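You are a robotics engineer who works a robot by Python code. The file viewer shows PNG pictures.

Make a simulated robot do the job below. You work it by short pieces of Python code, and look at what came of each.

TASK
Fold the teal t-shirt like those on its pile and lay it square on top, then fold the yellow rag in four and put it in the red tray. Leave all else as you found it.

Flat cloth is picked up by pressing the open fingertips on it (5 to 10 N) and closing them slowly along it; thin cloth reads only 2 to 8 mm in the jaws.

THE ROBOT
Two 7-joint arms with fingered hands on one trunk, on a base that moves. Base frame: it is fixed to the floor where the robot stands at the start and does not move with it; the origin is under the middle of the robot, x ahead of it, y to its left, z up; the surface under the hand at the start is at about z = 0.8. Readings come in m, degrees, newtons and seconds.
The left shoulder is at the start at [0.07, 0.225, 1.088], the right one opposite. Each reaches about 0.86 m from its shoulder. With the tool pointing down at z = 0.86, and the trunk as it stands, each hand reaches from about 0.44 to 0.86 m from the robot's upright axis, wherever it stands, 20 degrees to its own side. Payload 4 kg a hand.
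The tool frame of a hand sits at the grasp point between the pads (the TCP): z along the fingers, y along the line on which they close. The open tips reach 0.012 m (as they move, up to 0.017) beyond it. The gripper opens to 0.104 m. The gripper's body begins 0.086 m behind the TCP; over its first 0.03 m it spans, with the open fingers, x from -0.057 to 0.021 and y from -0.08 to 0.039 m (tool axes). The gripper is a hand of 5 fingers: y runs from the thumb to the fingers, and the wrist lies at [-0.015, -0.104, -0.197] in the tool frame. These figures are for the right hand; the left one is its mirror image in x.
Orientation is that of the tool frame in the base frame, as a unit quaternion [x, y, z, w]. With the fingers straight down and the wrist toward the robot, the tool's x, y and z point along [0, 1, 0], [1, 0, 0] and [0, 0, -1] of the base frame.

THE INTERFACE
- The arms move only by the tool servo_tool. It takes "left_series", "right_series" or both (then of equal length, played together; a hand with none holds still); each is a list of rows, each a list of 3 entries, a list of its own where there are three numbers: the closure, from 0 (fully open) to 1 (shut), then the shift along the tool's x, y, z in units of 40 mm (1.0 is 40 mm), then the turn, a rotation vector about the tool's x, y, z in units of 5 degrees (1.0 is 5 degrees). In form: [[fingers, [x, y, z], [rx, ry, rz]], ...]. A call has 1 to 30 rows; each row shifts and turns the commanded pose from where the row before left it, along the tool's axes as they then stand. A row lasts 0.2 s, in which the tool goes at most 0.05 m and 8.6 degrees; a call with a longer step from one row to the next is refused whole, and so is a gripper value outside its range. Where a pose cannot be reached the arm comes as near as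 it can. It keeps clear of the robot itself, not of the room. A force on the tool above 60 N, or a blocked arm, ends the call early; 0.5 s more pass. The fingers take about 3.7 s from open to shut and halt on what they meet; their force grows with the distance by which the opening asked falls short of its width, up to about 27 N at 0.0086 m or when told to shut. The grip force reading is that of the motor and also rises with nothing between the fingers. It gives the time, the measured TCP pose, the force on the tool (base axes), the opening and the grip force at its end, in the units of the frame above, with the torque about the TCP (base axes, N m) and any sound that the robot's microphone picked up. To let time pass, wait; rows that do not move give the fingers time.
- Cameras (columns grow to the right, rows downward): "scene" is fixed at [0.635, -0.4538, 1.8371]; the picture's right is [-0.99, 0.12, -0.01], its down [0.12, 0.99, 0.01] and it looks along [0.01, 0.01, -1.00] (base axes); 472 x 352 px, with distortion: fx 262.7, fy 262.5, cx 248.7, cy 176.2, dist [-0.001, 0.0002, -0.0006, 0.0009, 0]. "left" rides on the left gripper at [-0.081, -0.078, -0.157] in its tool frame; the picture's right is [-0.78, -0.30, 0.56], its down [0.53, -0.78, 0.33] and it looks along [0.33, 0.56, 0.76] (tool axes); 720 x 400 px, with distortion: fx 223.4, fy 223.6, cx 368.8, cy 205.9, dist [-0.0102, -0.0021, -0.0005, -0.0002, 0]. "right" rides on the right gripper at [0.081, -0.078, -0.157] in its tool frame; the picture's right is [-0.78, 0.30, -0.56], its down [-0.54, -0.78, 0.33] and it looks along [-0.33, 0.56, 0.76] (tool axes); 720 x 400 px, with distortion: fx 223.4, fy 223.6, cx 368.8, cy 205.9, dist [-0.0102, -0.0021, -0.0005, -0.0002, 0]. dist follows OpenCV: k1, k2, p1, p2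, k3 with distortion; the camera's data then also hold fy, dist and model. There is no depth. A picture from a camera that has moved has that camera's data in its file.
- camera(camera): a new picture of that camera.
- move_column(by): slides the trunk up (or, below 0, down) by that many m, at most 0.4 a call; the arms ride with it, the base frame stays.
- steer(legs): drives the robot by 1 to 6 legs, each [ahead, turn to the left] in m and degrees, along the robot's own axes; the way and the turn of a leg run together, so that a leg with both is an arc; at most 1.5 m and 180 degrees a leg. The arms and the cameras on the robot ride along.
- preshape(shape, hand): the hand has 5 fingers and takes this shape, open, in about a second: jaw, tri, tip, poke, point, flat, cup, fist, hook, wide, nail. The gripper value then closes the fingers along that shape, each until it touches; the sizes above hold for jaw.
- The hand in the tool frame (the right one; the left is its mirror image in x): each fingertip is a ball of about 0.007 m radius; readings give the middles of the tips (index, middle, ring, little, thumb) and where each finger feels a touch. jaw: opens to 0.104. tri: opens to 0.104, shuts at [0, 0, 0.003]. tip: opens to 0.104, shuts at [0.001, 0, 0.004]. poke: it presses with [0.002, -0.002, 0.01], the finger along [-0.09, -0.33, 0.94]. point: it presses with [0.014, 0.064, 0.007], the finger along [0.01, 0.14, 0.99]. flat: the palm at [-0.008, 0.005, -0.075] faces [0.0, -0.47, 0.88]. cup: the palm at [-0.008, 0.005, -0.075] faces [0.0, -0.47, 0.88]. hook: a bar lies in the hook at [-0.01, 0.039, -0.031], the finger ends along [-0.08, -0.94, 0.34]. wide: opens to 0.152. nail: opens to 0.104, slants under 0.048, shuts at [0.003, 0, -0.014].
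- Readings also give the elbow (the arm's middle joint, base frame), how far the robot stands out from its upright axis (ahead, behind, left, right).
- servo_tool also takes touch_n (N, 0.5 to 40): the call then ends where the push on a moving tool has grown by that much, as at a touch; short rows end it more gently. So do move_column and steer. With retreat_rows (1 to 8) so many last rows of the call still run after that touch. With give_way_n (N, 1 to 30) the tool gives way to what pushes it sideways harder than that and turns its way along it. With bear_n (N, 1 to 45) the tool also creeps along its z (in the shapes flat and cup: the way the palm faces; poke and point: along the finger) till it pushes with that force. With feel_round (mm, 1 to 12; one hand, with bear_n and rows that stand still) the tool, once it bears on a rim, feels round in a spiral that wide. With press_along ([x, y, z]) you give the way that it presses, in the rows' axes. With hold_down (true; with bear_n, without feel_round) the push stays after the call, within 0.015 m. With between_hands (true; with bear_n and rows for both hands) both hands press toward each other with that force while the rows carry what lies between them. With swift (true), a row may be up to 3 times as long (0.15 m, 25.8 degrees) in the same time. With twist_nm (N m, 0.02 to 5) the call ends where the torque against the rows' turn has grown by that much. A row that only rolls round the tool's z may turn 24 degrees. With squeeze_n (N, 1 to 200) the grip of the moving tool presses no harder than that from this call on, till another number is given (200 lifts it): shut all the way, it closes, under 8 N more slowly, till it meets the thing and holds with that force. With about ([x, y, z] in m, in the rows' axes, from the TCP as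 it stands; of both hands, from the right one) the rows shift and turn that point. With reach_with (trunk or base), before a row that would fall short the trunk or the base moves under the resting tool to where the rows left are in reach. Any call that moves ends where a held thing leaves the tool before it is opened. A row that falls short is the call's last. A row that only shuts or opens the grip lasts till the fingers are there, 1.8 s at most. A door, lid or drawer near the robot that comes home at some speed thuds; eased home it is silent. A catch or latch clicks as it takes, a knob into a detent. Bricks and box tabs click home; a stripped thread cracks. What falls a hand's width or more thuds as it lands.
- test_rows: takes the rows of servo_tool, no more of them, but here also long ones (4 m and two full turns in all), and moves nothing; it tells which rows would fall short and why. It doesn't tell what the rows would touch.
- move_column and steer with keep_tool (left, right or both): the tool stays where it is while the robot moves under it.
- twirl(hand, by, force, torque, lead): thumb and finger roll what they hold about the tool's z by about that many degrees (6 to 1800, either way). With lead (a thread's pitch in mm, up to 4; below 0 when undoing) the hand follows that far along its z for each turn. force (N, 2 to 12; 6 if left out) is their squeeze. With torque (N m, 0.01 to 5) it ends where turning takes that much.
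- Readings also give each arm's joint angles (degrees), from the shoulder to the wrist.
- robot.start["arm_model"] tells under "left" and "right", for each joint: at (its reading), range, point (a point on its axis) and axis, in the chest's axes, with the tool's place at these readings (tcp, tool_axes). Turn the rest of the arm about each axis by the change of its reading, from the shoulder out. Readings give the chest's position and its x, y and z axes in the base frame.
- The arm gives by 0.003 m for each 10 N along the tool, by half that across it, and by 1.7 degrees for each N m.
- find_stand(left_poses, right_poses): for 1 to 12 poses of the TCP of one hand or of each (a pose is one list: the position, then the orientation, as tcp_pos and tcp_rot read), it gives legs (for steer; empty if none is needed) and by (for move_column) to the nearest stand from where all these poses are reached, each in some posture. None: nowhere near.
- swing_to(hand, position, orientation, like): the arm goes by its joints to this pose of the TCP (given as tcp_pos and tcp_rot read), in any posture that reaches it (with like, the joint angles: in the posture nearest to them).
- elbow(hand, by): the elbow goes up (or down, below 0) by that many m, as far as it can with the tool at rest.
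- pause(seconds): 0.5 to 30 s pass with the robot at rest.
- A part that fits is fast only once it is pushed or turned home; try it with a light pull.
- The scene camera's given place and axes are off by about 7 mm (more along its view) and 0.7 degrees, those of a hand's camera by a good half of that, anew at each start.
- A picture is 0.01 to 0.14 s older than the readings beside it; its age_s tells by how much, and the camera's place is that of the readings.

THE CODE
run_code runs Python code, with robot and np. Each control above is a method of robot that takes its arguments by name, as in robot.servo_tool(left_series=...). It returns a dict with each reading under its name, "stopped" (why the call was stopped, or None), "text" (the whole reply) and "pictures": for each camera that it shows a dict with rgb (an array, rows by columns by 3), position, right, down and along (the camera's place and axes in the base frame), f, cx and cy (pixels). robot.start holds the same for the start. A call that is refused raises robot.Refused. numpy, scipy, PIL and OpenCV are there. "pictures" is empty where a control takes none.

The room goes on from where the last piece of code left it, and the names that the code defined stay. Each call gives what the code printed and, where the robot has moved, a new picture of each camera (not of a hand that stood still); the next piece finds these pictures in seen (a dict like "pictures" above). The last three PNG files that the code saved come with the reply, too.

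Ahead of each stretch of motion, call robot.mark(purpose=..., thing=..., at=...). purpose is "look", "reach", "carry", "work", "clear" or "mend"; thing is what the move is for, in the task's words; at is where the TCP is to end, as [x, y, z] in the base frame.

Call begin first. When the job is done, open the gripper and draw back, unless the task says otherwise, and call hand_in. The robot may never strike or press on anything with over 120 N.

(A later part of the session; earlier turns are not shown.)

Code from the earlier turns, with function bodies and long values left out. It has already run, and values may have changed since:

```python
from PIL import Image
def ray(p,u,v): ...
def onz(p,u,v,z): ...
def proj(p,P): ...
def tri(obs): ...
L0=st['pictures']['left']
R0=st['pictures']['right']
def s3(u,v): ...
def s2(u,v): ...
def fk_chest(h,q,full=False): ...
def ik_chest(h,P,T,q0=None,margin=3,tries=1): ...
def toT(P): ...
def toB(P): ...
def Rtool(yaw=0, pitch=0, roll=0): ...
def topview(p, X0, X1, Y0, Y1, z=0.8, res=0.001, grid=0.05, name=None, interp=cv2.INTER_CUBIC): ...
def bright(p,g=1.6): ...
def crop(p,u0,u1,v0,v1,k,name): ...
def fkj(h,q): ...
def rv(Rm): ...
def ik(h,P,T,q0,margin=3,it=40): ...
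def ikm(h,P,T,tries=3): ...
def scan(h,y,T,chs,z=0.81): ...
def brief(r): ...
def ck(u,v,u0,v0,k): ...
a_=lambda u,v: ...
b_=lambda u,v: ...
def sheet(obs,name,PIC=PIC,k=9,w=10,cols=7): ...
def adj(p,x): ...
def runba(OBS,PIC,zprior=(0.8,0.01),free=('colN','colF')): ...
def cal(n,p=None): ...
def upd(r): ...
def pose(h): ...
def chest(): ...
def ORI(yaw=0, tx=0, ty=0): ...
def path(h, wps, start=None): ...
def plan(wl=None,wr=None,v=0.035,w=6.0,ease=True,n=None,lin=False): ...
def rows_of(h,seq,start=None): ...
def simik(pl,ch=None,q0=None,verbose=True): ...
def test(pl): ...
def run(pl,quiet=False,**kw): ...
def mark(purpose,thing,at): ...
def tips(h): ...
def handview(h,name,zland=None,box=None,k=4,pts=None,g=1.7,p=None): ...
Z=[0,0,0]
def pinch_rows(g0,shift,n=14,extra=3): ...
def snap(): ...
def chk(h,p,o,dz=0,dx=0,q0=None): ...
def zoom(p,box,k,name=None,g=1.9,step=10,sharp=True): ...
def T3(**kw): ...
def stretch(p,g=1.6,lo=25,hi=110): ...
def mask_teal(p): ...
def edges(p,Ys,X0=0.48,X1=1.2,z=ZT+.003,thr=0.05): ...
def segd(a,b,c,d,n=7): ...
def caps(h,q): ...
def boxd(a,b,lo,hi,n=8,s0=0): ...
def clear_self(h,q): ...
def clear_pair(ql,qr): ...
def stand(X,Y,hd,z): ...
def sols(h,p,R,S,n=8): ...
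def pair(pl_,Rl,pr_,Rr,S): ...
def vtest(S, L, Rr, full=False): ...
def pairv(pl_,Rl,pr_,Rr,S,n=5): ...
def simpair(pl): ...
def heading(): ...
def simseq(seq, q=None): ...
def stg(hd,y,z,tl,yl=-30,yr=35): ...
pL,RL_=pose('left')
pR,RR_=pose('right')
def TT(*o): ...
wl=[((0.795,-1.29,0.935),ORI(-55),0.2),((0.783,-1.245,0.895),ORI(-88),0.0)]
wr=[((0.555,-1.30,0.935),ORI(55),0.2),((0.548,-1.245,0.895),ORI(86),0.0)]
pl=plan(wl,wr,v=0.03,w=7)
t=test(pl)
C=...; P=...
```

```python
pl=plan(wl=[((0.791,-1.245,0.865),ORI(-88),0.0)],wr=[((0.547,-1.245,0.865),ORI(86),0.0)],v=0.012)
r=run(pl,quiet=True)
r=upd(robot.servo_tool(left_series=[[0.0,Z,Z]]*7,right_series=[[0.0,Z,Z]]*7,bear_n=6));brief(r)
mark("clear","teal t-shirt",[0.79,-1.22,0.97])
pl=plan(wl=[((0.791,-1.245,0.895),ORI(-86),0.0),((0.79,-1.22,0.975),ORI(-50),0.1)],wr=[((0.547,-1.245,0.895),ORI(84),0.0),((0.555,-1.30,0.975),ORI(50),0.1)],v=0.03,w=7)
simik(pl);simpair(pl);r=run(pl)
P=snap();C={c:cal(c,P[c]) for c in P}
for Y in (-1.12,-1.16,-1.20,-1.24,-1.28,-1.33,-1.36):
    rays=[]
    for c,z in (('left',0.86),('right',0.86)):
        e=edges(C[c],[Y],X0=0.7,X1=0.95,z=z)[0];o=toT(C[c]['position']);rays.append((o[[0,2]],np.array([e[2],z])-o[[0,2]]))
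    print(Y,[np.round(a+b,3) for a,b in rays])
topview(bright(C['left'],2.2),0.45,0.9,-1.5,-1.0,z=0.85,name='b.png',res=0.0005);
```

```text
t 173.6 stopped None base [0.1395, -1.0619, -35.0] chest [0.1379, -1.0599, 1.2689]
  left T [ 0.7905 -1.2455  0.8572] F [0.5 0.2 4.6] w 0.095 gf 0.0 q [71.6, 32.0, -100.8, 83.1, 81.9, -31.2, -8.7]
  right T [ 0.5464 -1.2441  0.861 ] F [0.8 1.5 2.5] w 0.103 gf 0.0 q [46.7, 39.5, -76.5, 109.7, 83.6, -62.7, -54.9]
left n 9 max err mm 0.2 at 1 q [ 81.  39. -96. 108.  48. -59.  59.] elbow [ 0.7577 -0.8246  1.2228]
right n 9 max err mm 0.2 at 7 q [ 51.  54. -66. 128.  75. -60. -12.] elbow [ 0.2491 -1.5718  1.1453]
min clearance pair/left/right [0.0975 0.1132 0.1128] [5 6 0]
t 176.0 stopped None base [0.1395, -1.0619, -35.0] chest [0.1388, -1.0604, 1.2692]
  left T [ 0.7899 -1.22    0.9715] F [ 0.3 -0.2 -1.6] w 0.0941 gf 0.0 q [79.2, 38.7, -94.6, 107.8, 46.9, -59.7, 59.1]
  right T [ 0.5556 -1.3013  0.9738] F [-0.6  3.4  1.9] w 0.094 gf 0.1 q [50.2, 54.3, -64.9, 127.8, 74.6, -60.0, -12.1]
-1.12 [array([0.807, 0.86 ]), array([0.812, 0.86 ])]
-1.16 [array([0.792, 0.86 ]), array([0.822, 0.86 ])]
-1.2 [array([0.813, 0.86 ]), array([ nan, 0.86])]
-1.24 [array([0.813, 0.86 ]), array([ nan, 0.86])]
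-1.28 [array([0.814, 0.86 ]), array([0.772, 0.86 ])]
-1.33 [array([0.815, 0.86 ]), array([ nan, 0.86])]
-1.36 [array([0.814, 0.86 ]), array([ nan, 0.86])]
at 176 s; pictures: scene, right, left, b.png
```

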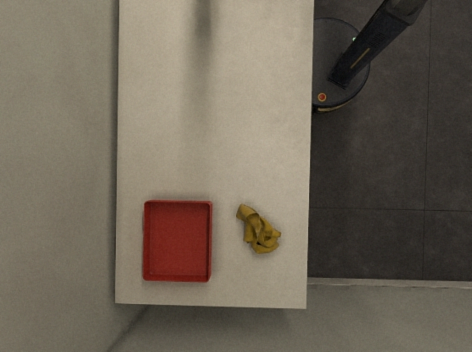

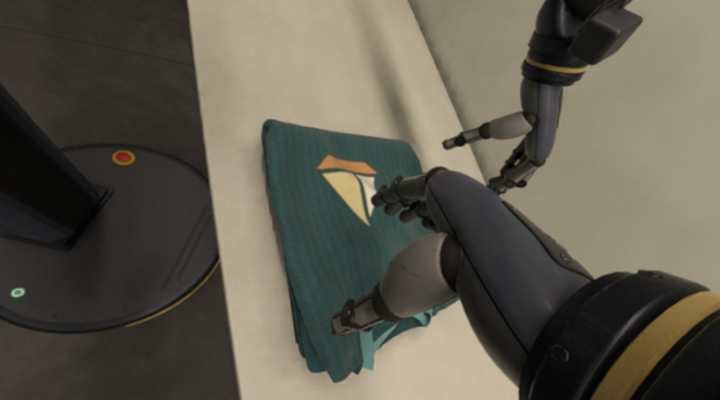

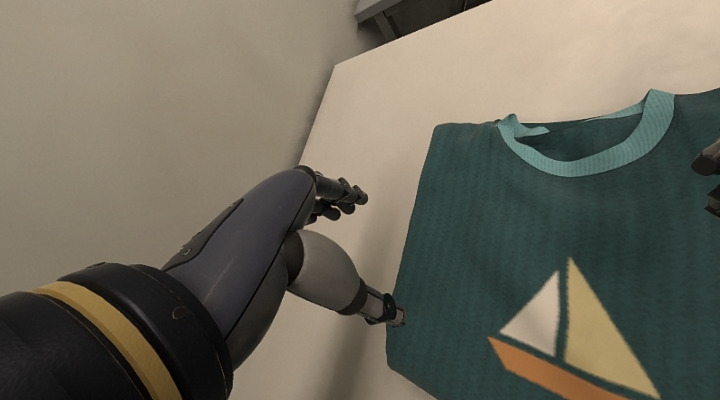

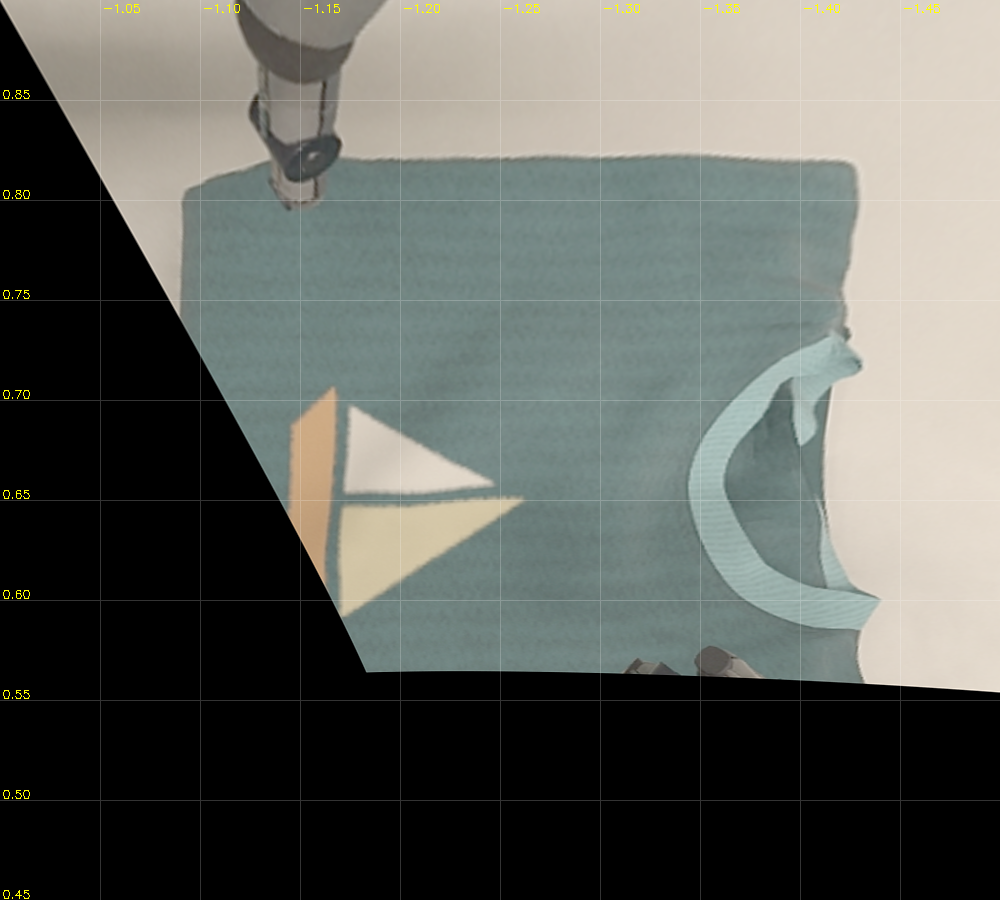

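```python
P_done=P
zoom(L0,(505,680,95,275),6,'a.png',g=1.6);zoom(R0,(265,405,55,155),8,'b.png',g=1.6)
sc=np.mean([robot.camera(camera='scene')['pictures']['scene']['rgb'].astype(float) for _ in range(6)],0)
Sm=dict(P['scene']);Sm['rgb']=sc.astype(np.uint8)
zoom(Sm,(225,295,195,265),14,'c.png',g=1.4);
```

```text
at 176 s; pictures: a.png, b.png, c.png
```

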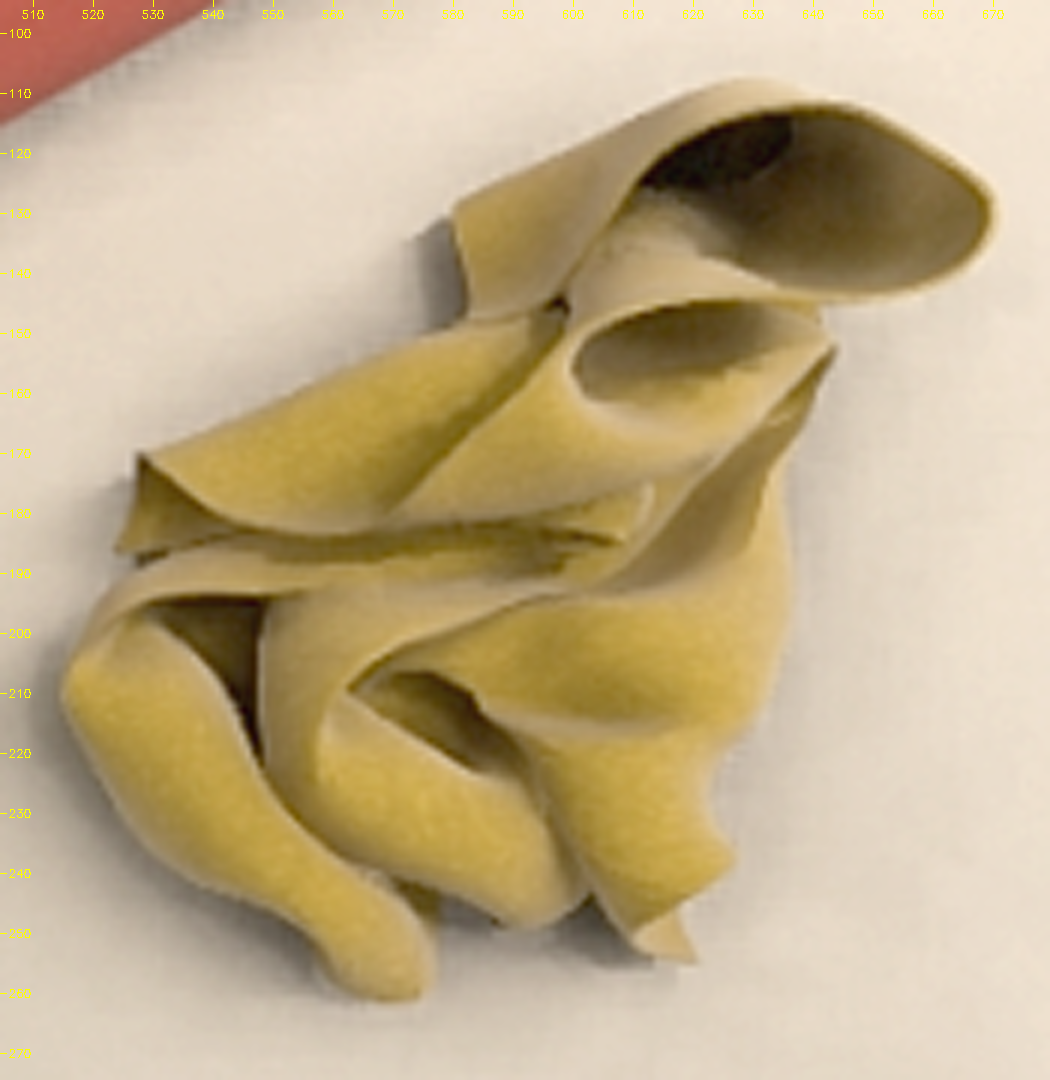

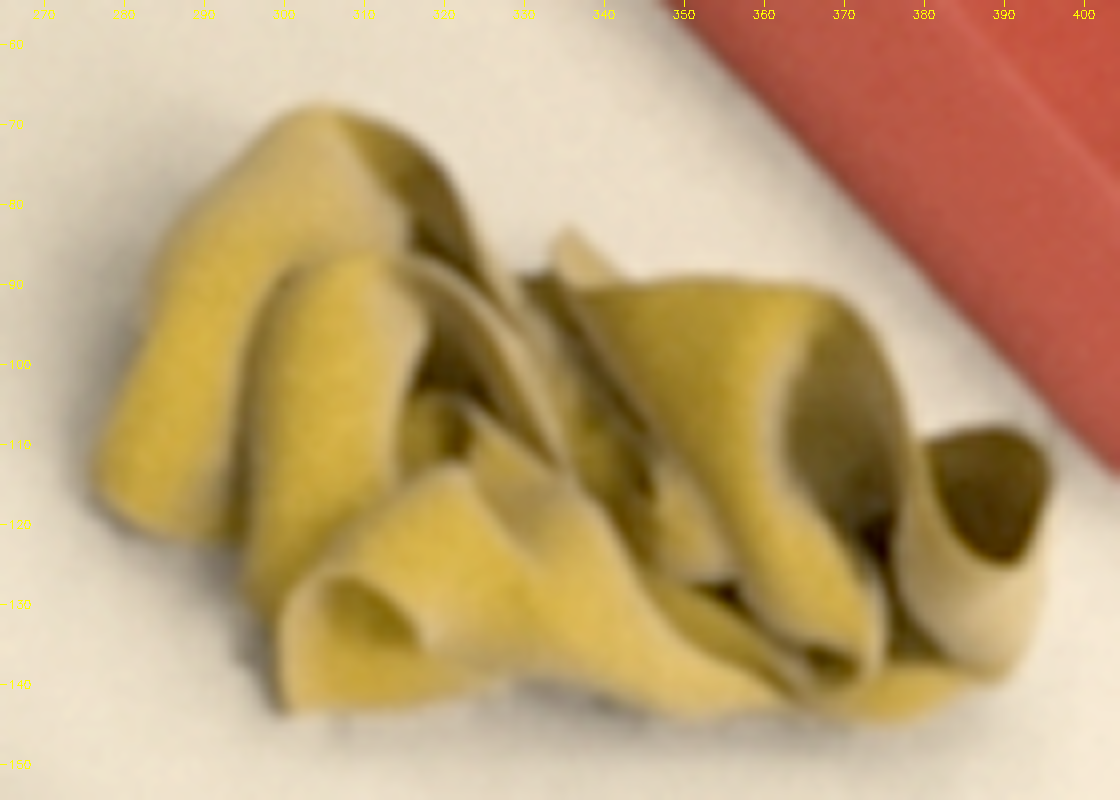

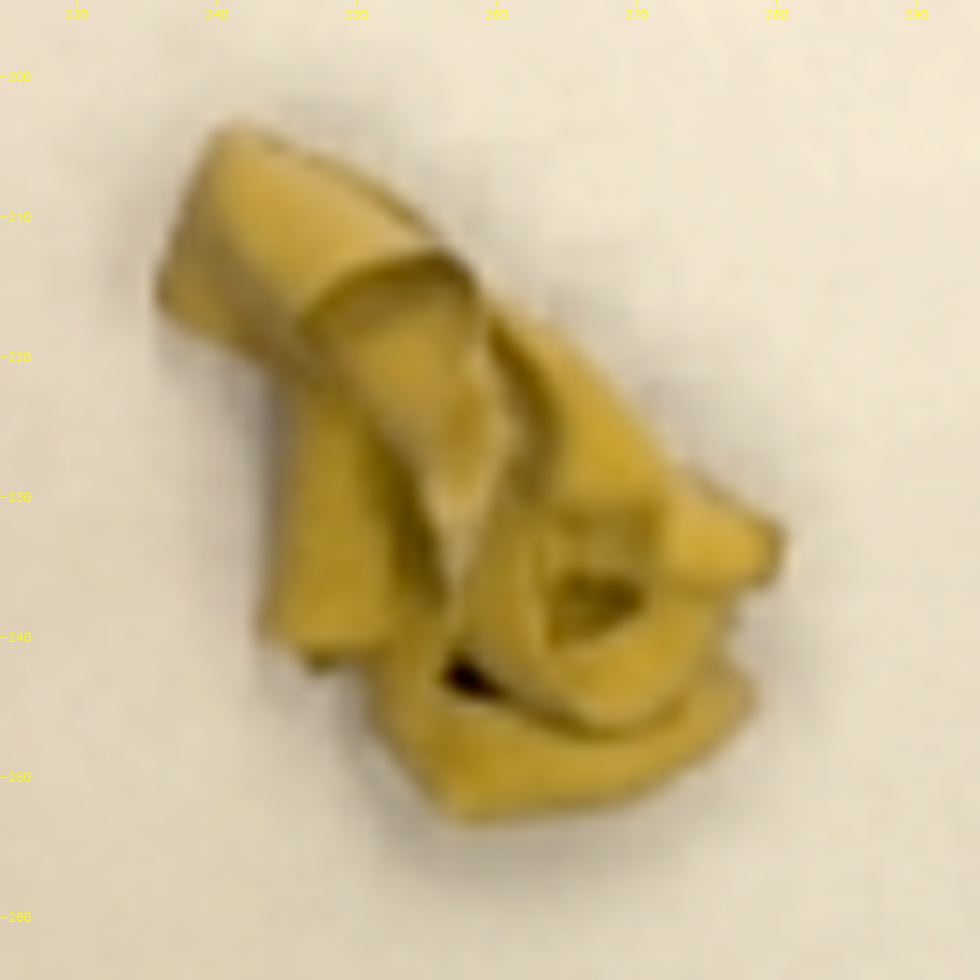

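```python
L0c=cal('left',L0);R0c=cal('right',R0);Sc=cal('scene',Sm)
print('A',TT((L0c,528,170),(R0c,335.5,83),(Sc,243,240)))
print('A2',TT((L0c,524,186),(Sc,246.5,242.5)))
print('B',TT((L0c,620.5,254.5),(R0c,300,143)),TT((L0c,620.5,254.5),(Sc,279.5,236)))
print('C',TT((L0c,580,129),(Sc,235.5,216)),TT((L0c,582.5,147),(Sc,244,221)))
mark("reach","yellow rag",[0.70,-0.12,0.95])
print(chest()[0],heading())
r=upd(robot.steer(legs=[[0,-88.5-heading()],[-0.60,0]]));brief(r);print(chest()[0],heading())
```

```text
A (array([ 0.7156, -0.1083,  0.821 ]), array([0.0011, 0.002 , 0.0013]))
A2 (array([ 0.7022, -0.0956,  0.8013]), array([0.001, 0.001]))
B (array([ 0.5678, -0.1382,  0.808 ]), array([0.001, 0.001])) (array([ 0.5721, -0.1317,  0.8278]), array([0.0052, 0.0052]))
C (array([ 0.7478, -0.1992,  0.8057]), array([0.0004, 0.0004])) (array([ 0.7143, -0.1819,  0.8158]), array([0.0001, 0.0001]))
[ 0.267  -1.0356  1.2692] -28.002816375200076
t 182.2 stopped None base [0.1862, -0.4489, -93.1] chest [0.183, -0.4536, 1.2692]
  left T [ 0.3555 -0.9693  0.9713] F [ 1.3 -0.8 -1. ] w 0.0943 gf 0.1 q [79.2, 38.7, -94.6, 107.8, 47.0, -59.8, 58.9]
  right T [ 0.163  -0.8127  0.9729] F [1.4 2.5 1.1] w 0.094 gf 0.0 q [50.1, 54.3, -65.0, 127.8, 74.5, -60.0, -12.2]
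[ 0.2369 -0.4279  1.2692] -86.23894476681296
at 182 s; pictures: scene, right, left
```

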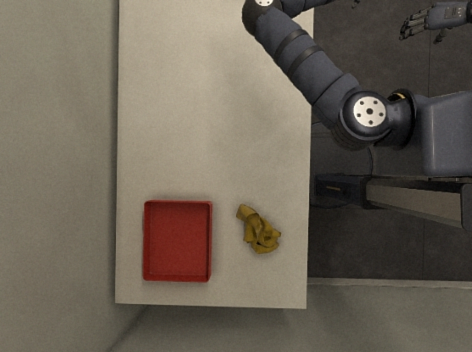

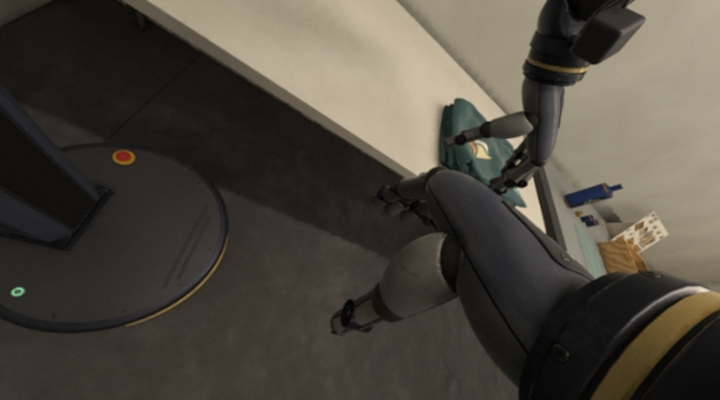

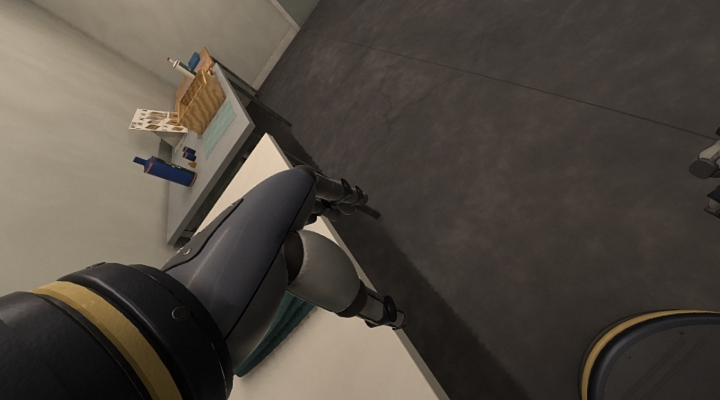

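```python
mark("reach","yellow rag",[0.70,-0.04,0.96])
r=upd(robot.steer(legs=[[0,94]]));brief(r);print(chest()[0],heading())
P=snap();C={c:cal(c,P[c]) for c in P}
zoom(P['right'],(0,720,0,400),2,'a.png',g=1.6,step=40);
```

```text
t 186.6 stopped None base [0.1836, -0.4517, 1.1] chest [0.1837, -0.4531, 1.2692]
  left T [ 0.769  -0.2688  0.9721] F [ 0.6  0.1 -1.9] w 0.0943 gf 0.0 q [79.2, 38.8, -94.4, 107.8, 47.0, -59.8, 58.8]
  right T [ 0.6274 -0.4722  0.973 ] F [-1.7  3.2 -2.1] w 0.094 gf 0.0 q [50.1, 54.2, -65.0, 127.6, 74.6, -60.0, -12.3]
[ 0.2375 -0.4273  1.2692] 7.9970453387788
at 187 s; pictures: scene, right, left, a.png
```

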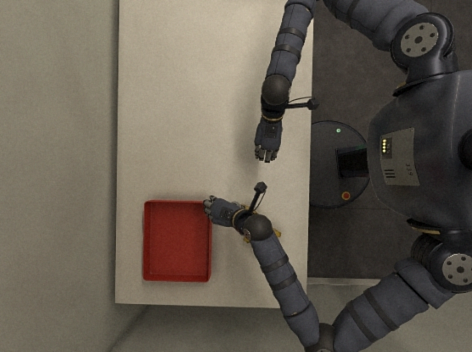

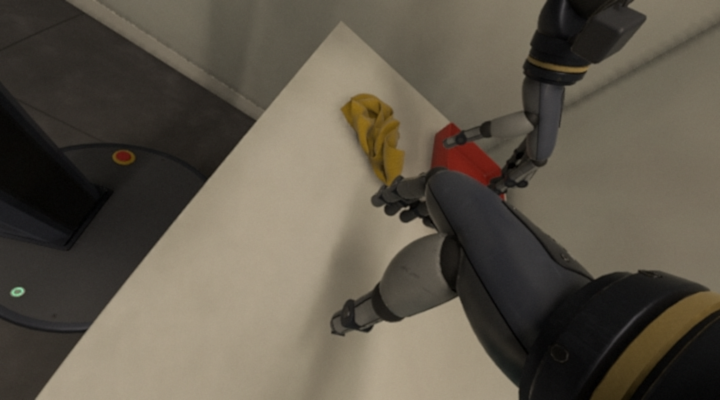

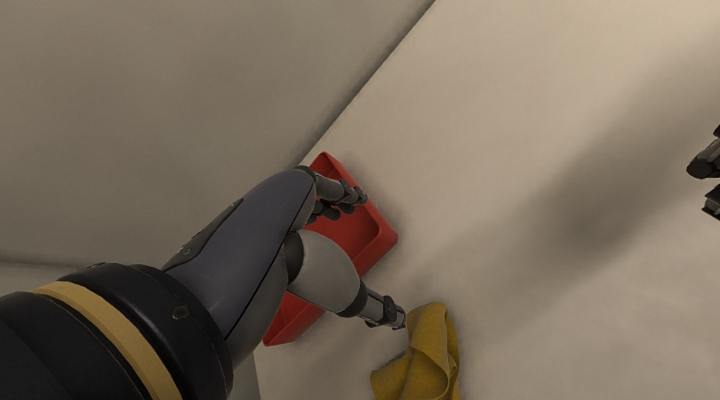

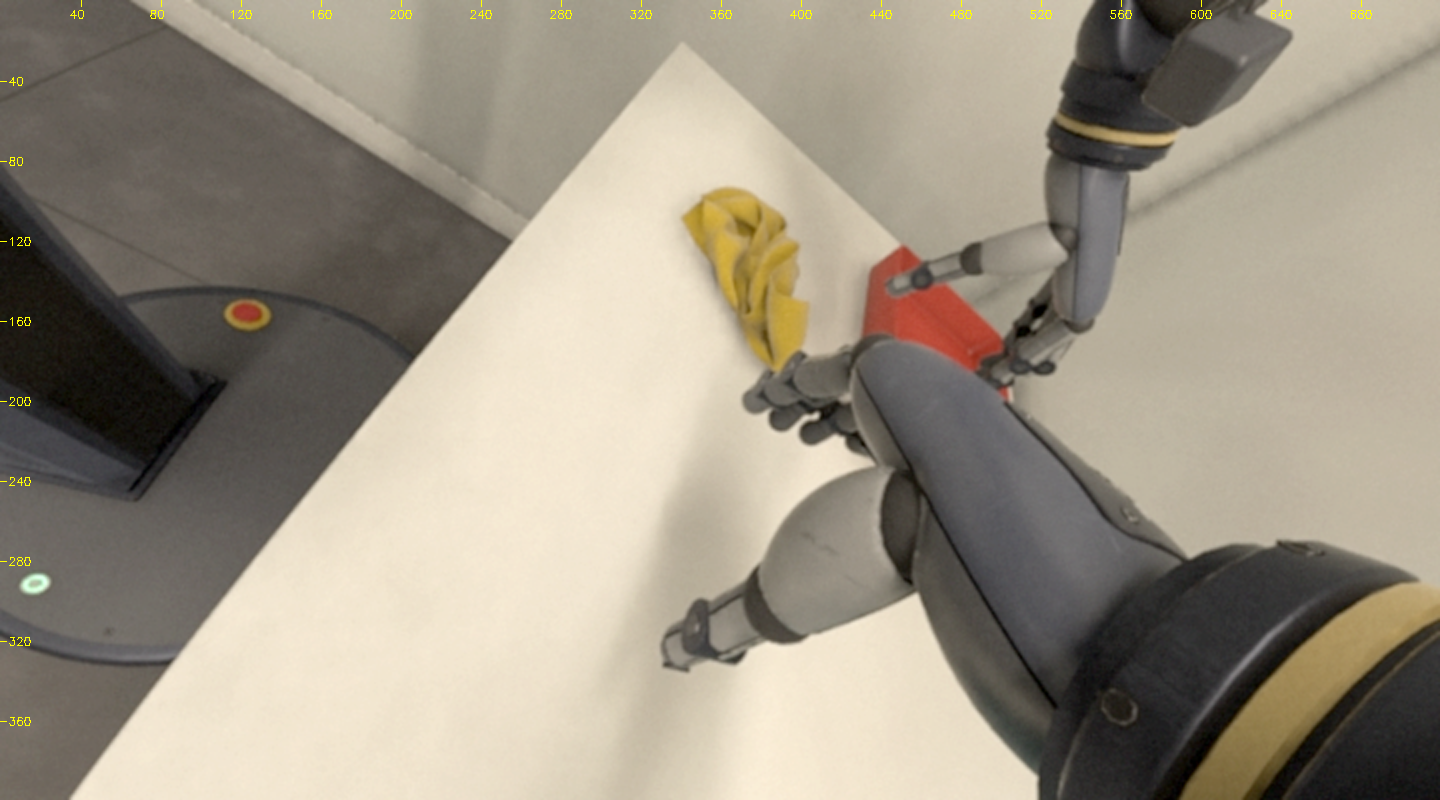

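```python
mark("reach","yellow rag",[0.585,-0.14,0.895])
wl=[((0.66,-0.18,0.955),ORI(-55),0.35),((0.585,-0.138,0.90),ORI(-90),0.55)]
pl=plan(wl=wl,v=0.035,w=7);simik(pl);simpair(pl);t=test(pl)
if 'every row is in reach' in t['text']:
    r=run(pl)
    P=snap();C={c:cal(c,P[c]) for c in P}
    zoom(P['left'],(300,520,130,340),5,'a.png',g=1.7);zoom(P['right'],(325,425,70,200),8,'b.png',g=1.7);
```

```text
left n 14 max err mm 0.2 at 0 q [  75.   69. -104.  110.  114.  -49.  -75.] elbow [0.3644 0.1211 1.2282]
min clearance pair/left/right [0.1076 0.1132 0.1128] [0 6 0]
every row is in reach
left fingertips at the last pose, as now bent (base frame): [[0.551, -0.261, 0.896], [0.568, -0.262, 0.896], [0.584, -0.265, 0.9], [0.6, -0.267, 0.917], [0.57, -0.153, 0.897]]
t 189.8 stopped None base [0.1836, -0.4517, 1.1] chest [0.1837, -0.4527, 1.2702]
  left T [ 0.5849 -0.138   0.9002] F [-0.1 -0.5 -0.9] w 0.0468 gf 0.1 q [72.0, 68.9, -100.5, 109.8, 112.8, -49.7, -74.6]
  right T [ 0.6275 -0.4718  0.9731] F [-1.   3.6 -1.2] w 0.094 gf 0.0 q [50.0, 54.2, -65.0, 127.6, 74.4, -59.9, -12.3]
at 190 s; pictures: scene, left, a.png, b.png
```

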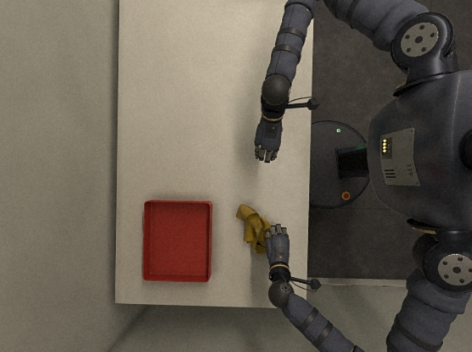

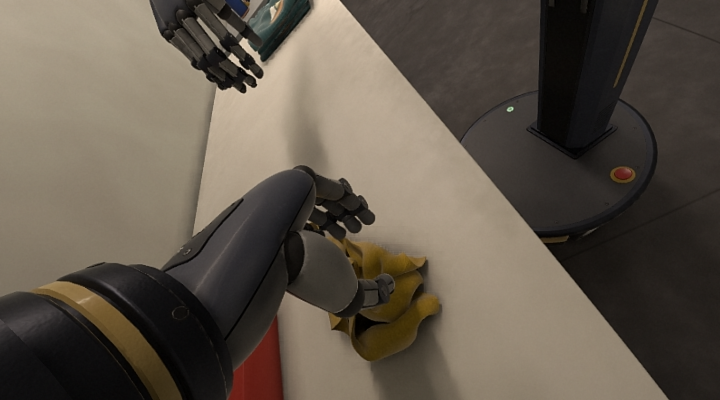

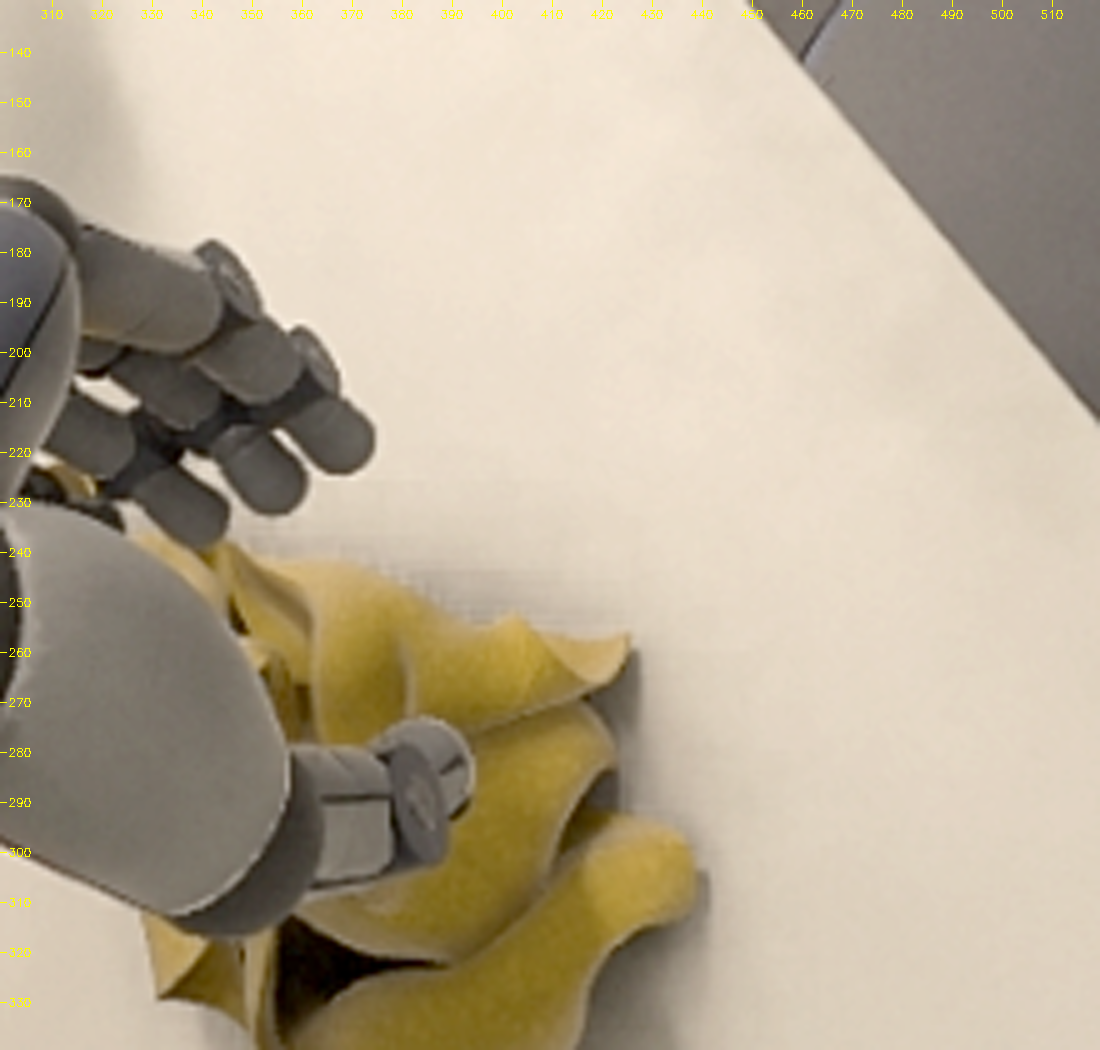

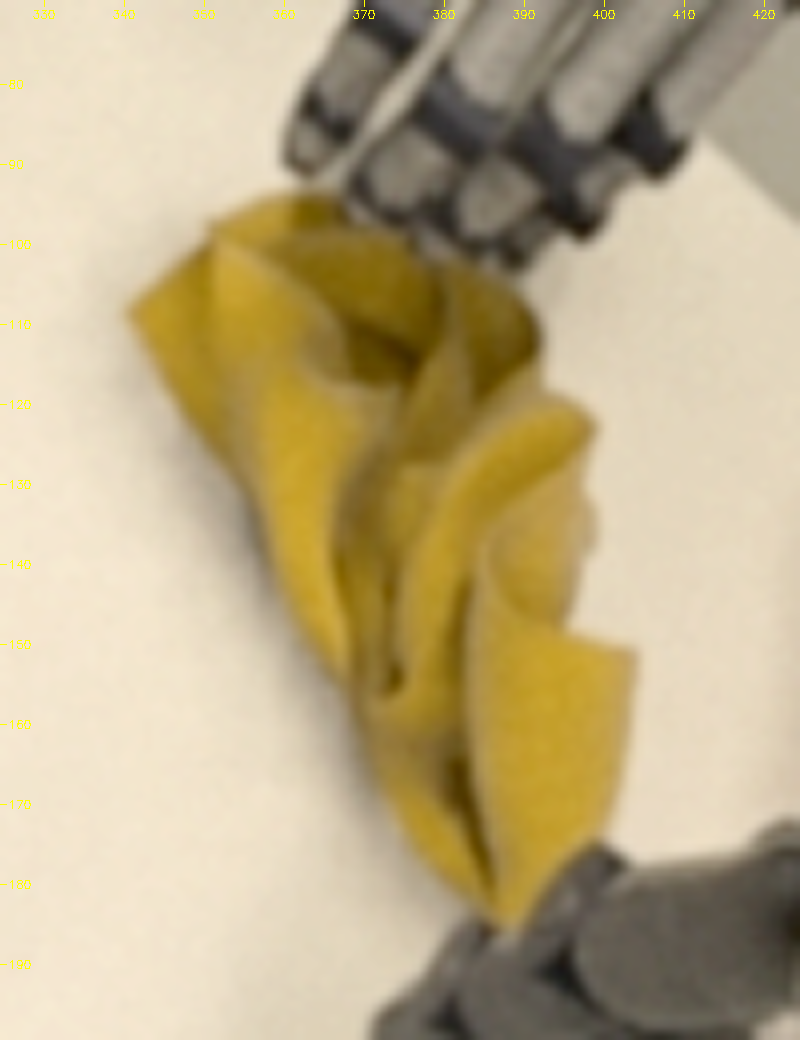

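```python
import time, inspect
P=snap()
C={c:cal(c,P[c]) for c in P}
from PIL import Image
Image.fromarray(P['left']['rgb']).resize((1440,800),Image.LANCZOS).save('l.png')
Image.fromarray(P['right']['rgb']).resize((1440,800),Image.LANCZOS).save('r.png')
Image.fromarray(P['scene']['rgb']).resize((1416,1056),Image.LANCZOS).save('s.png')
```

```text
at 190 s; pictures: l.png, r.png, s.png
```

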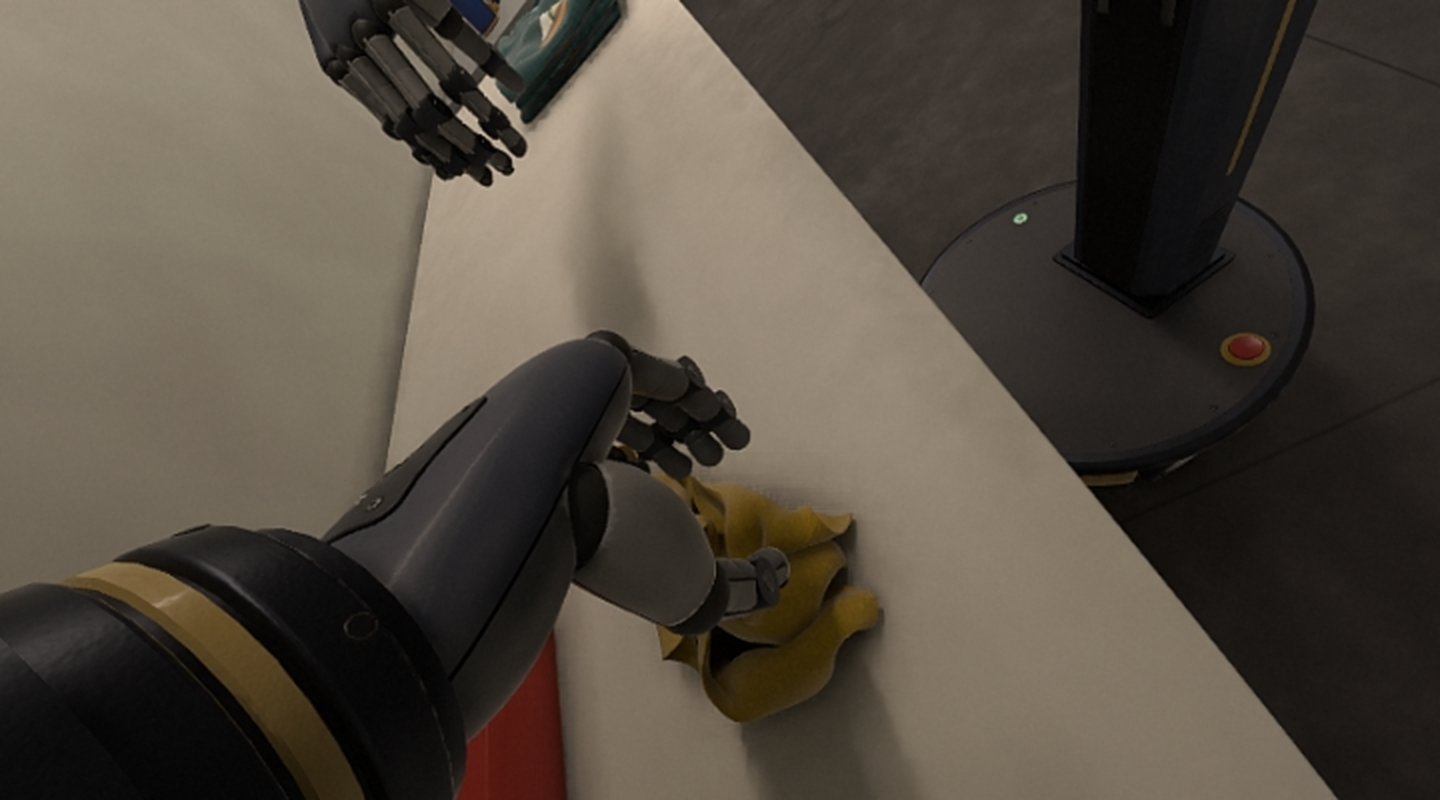

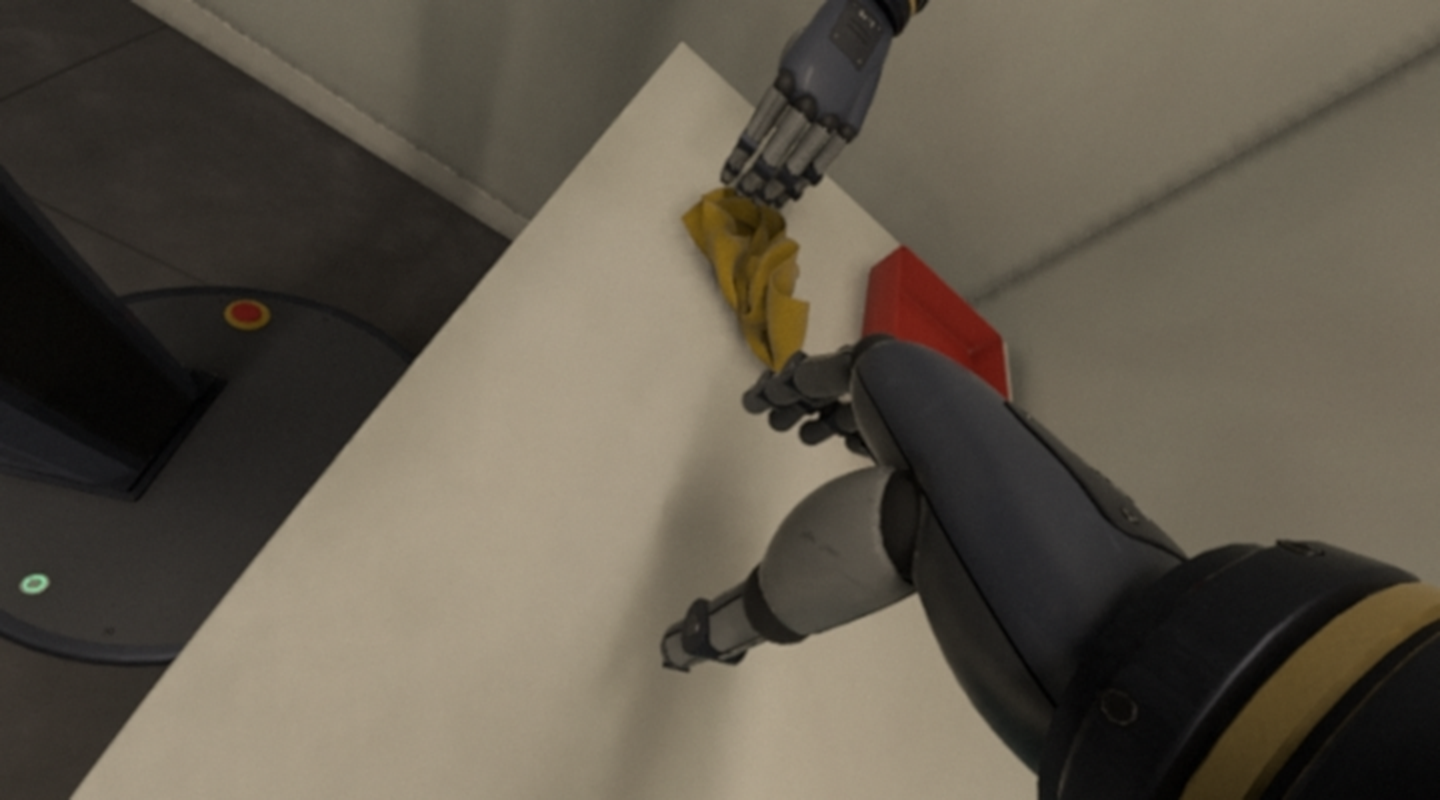

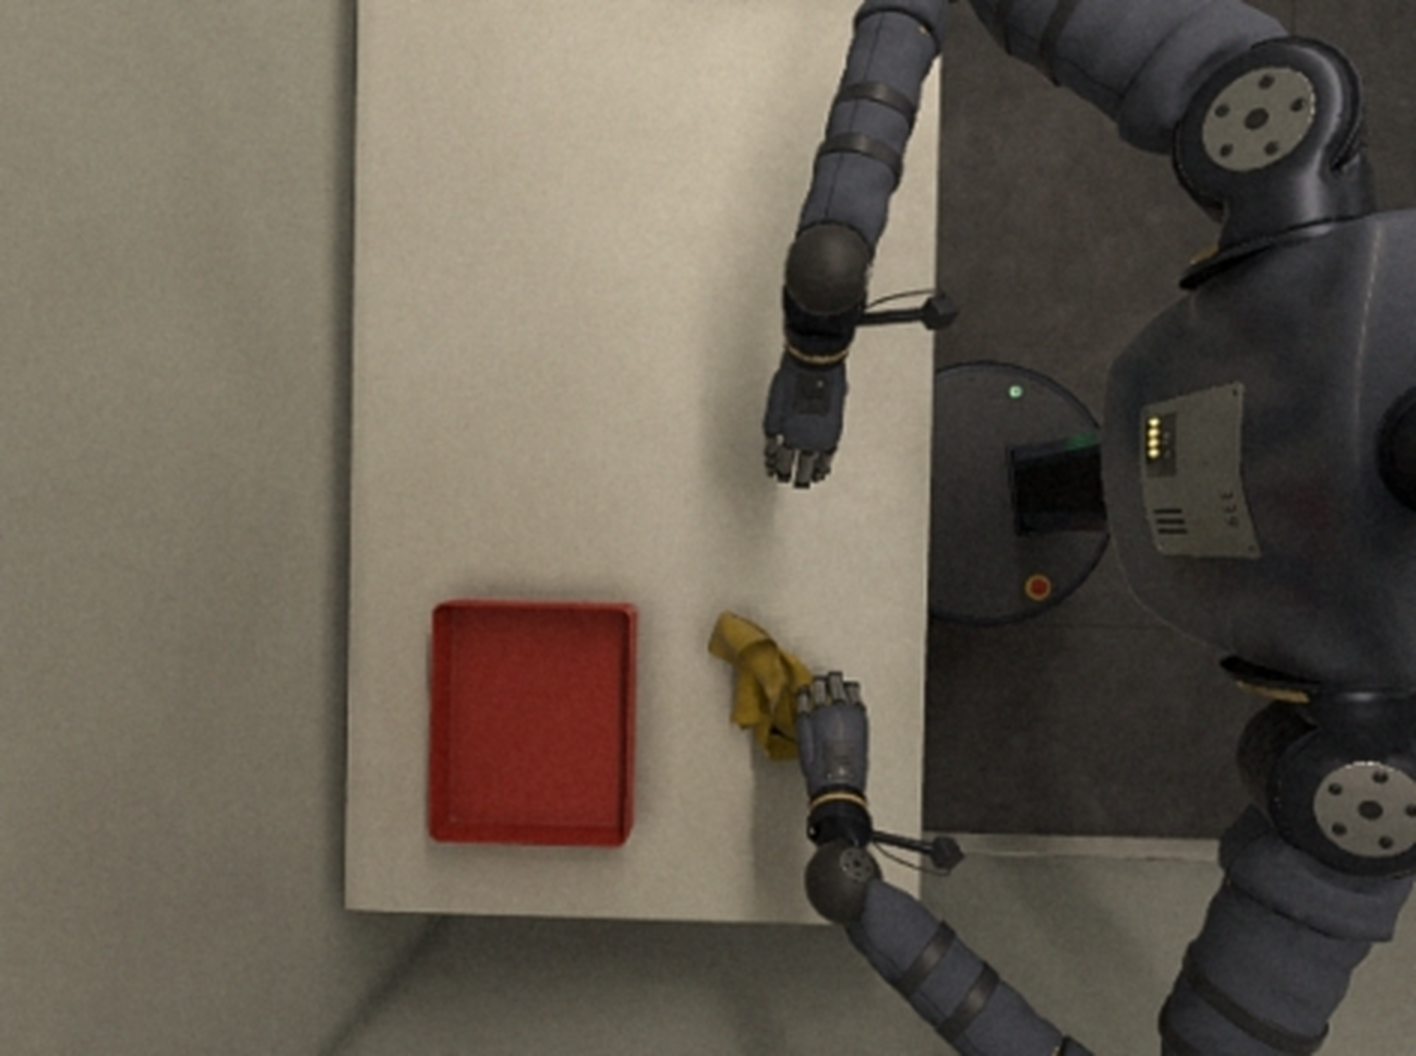

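```python
zoom(C['left'],(320,460,225,370),7,'zl.png',g=1.9)
zoom(C['right'],(330,420,85,195),9,'zr.png',g=1.6)
handview('left','hv.png',zland=0.809,box=(320,460,200,345),k=7,p=P['left'],pts=[(0.568,-0.138,0.808)])
print(tips('left'))
```

```text
[[ 0.5789 -0.1678  0.8965]
 [ 0.5953 -0.1696  0.8959]
 [ 0.6121 -0.1685  0.9005]
 [ 0.6267 -0.1707  0.9128]
 [ 0.5849 -0.1068  0.8969]]
at 190 s; pictures: zl.png, zr.png, hv.png
```

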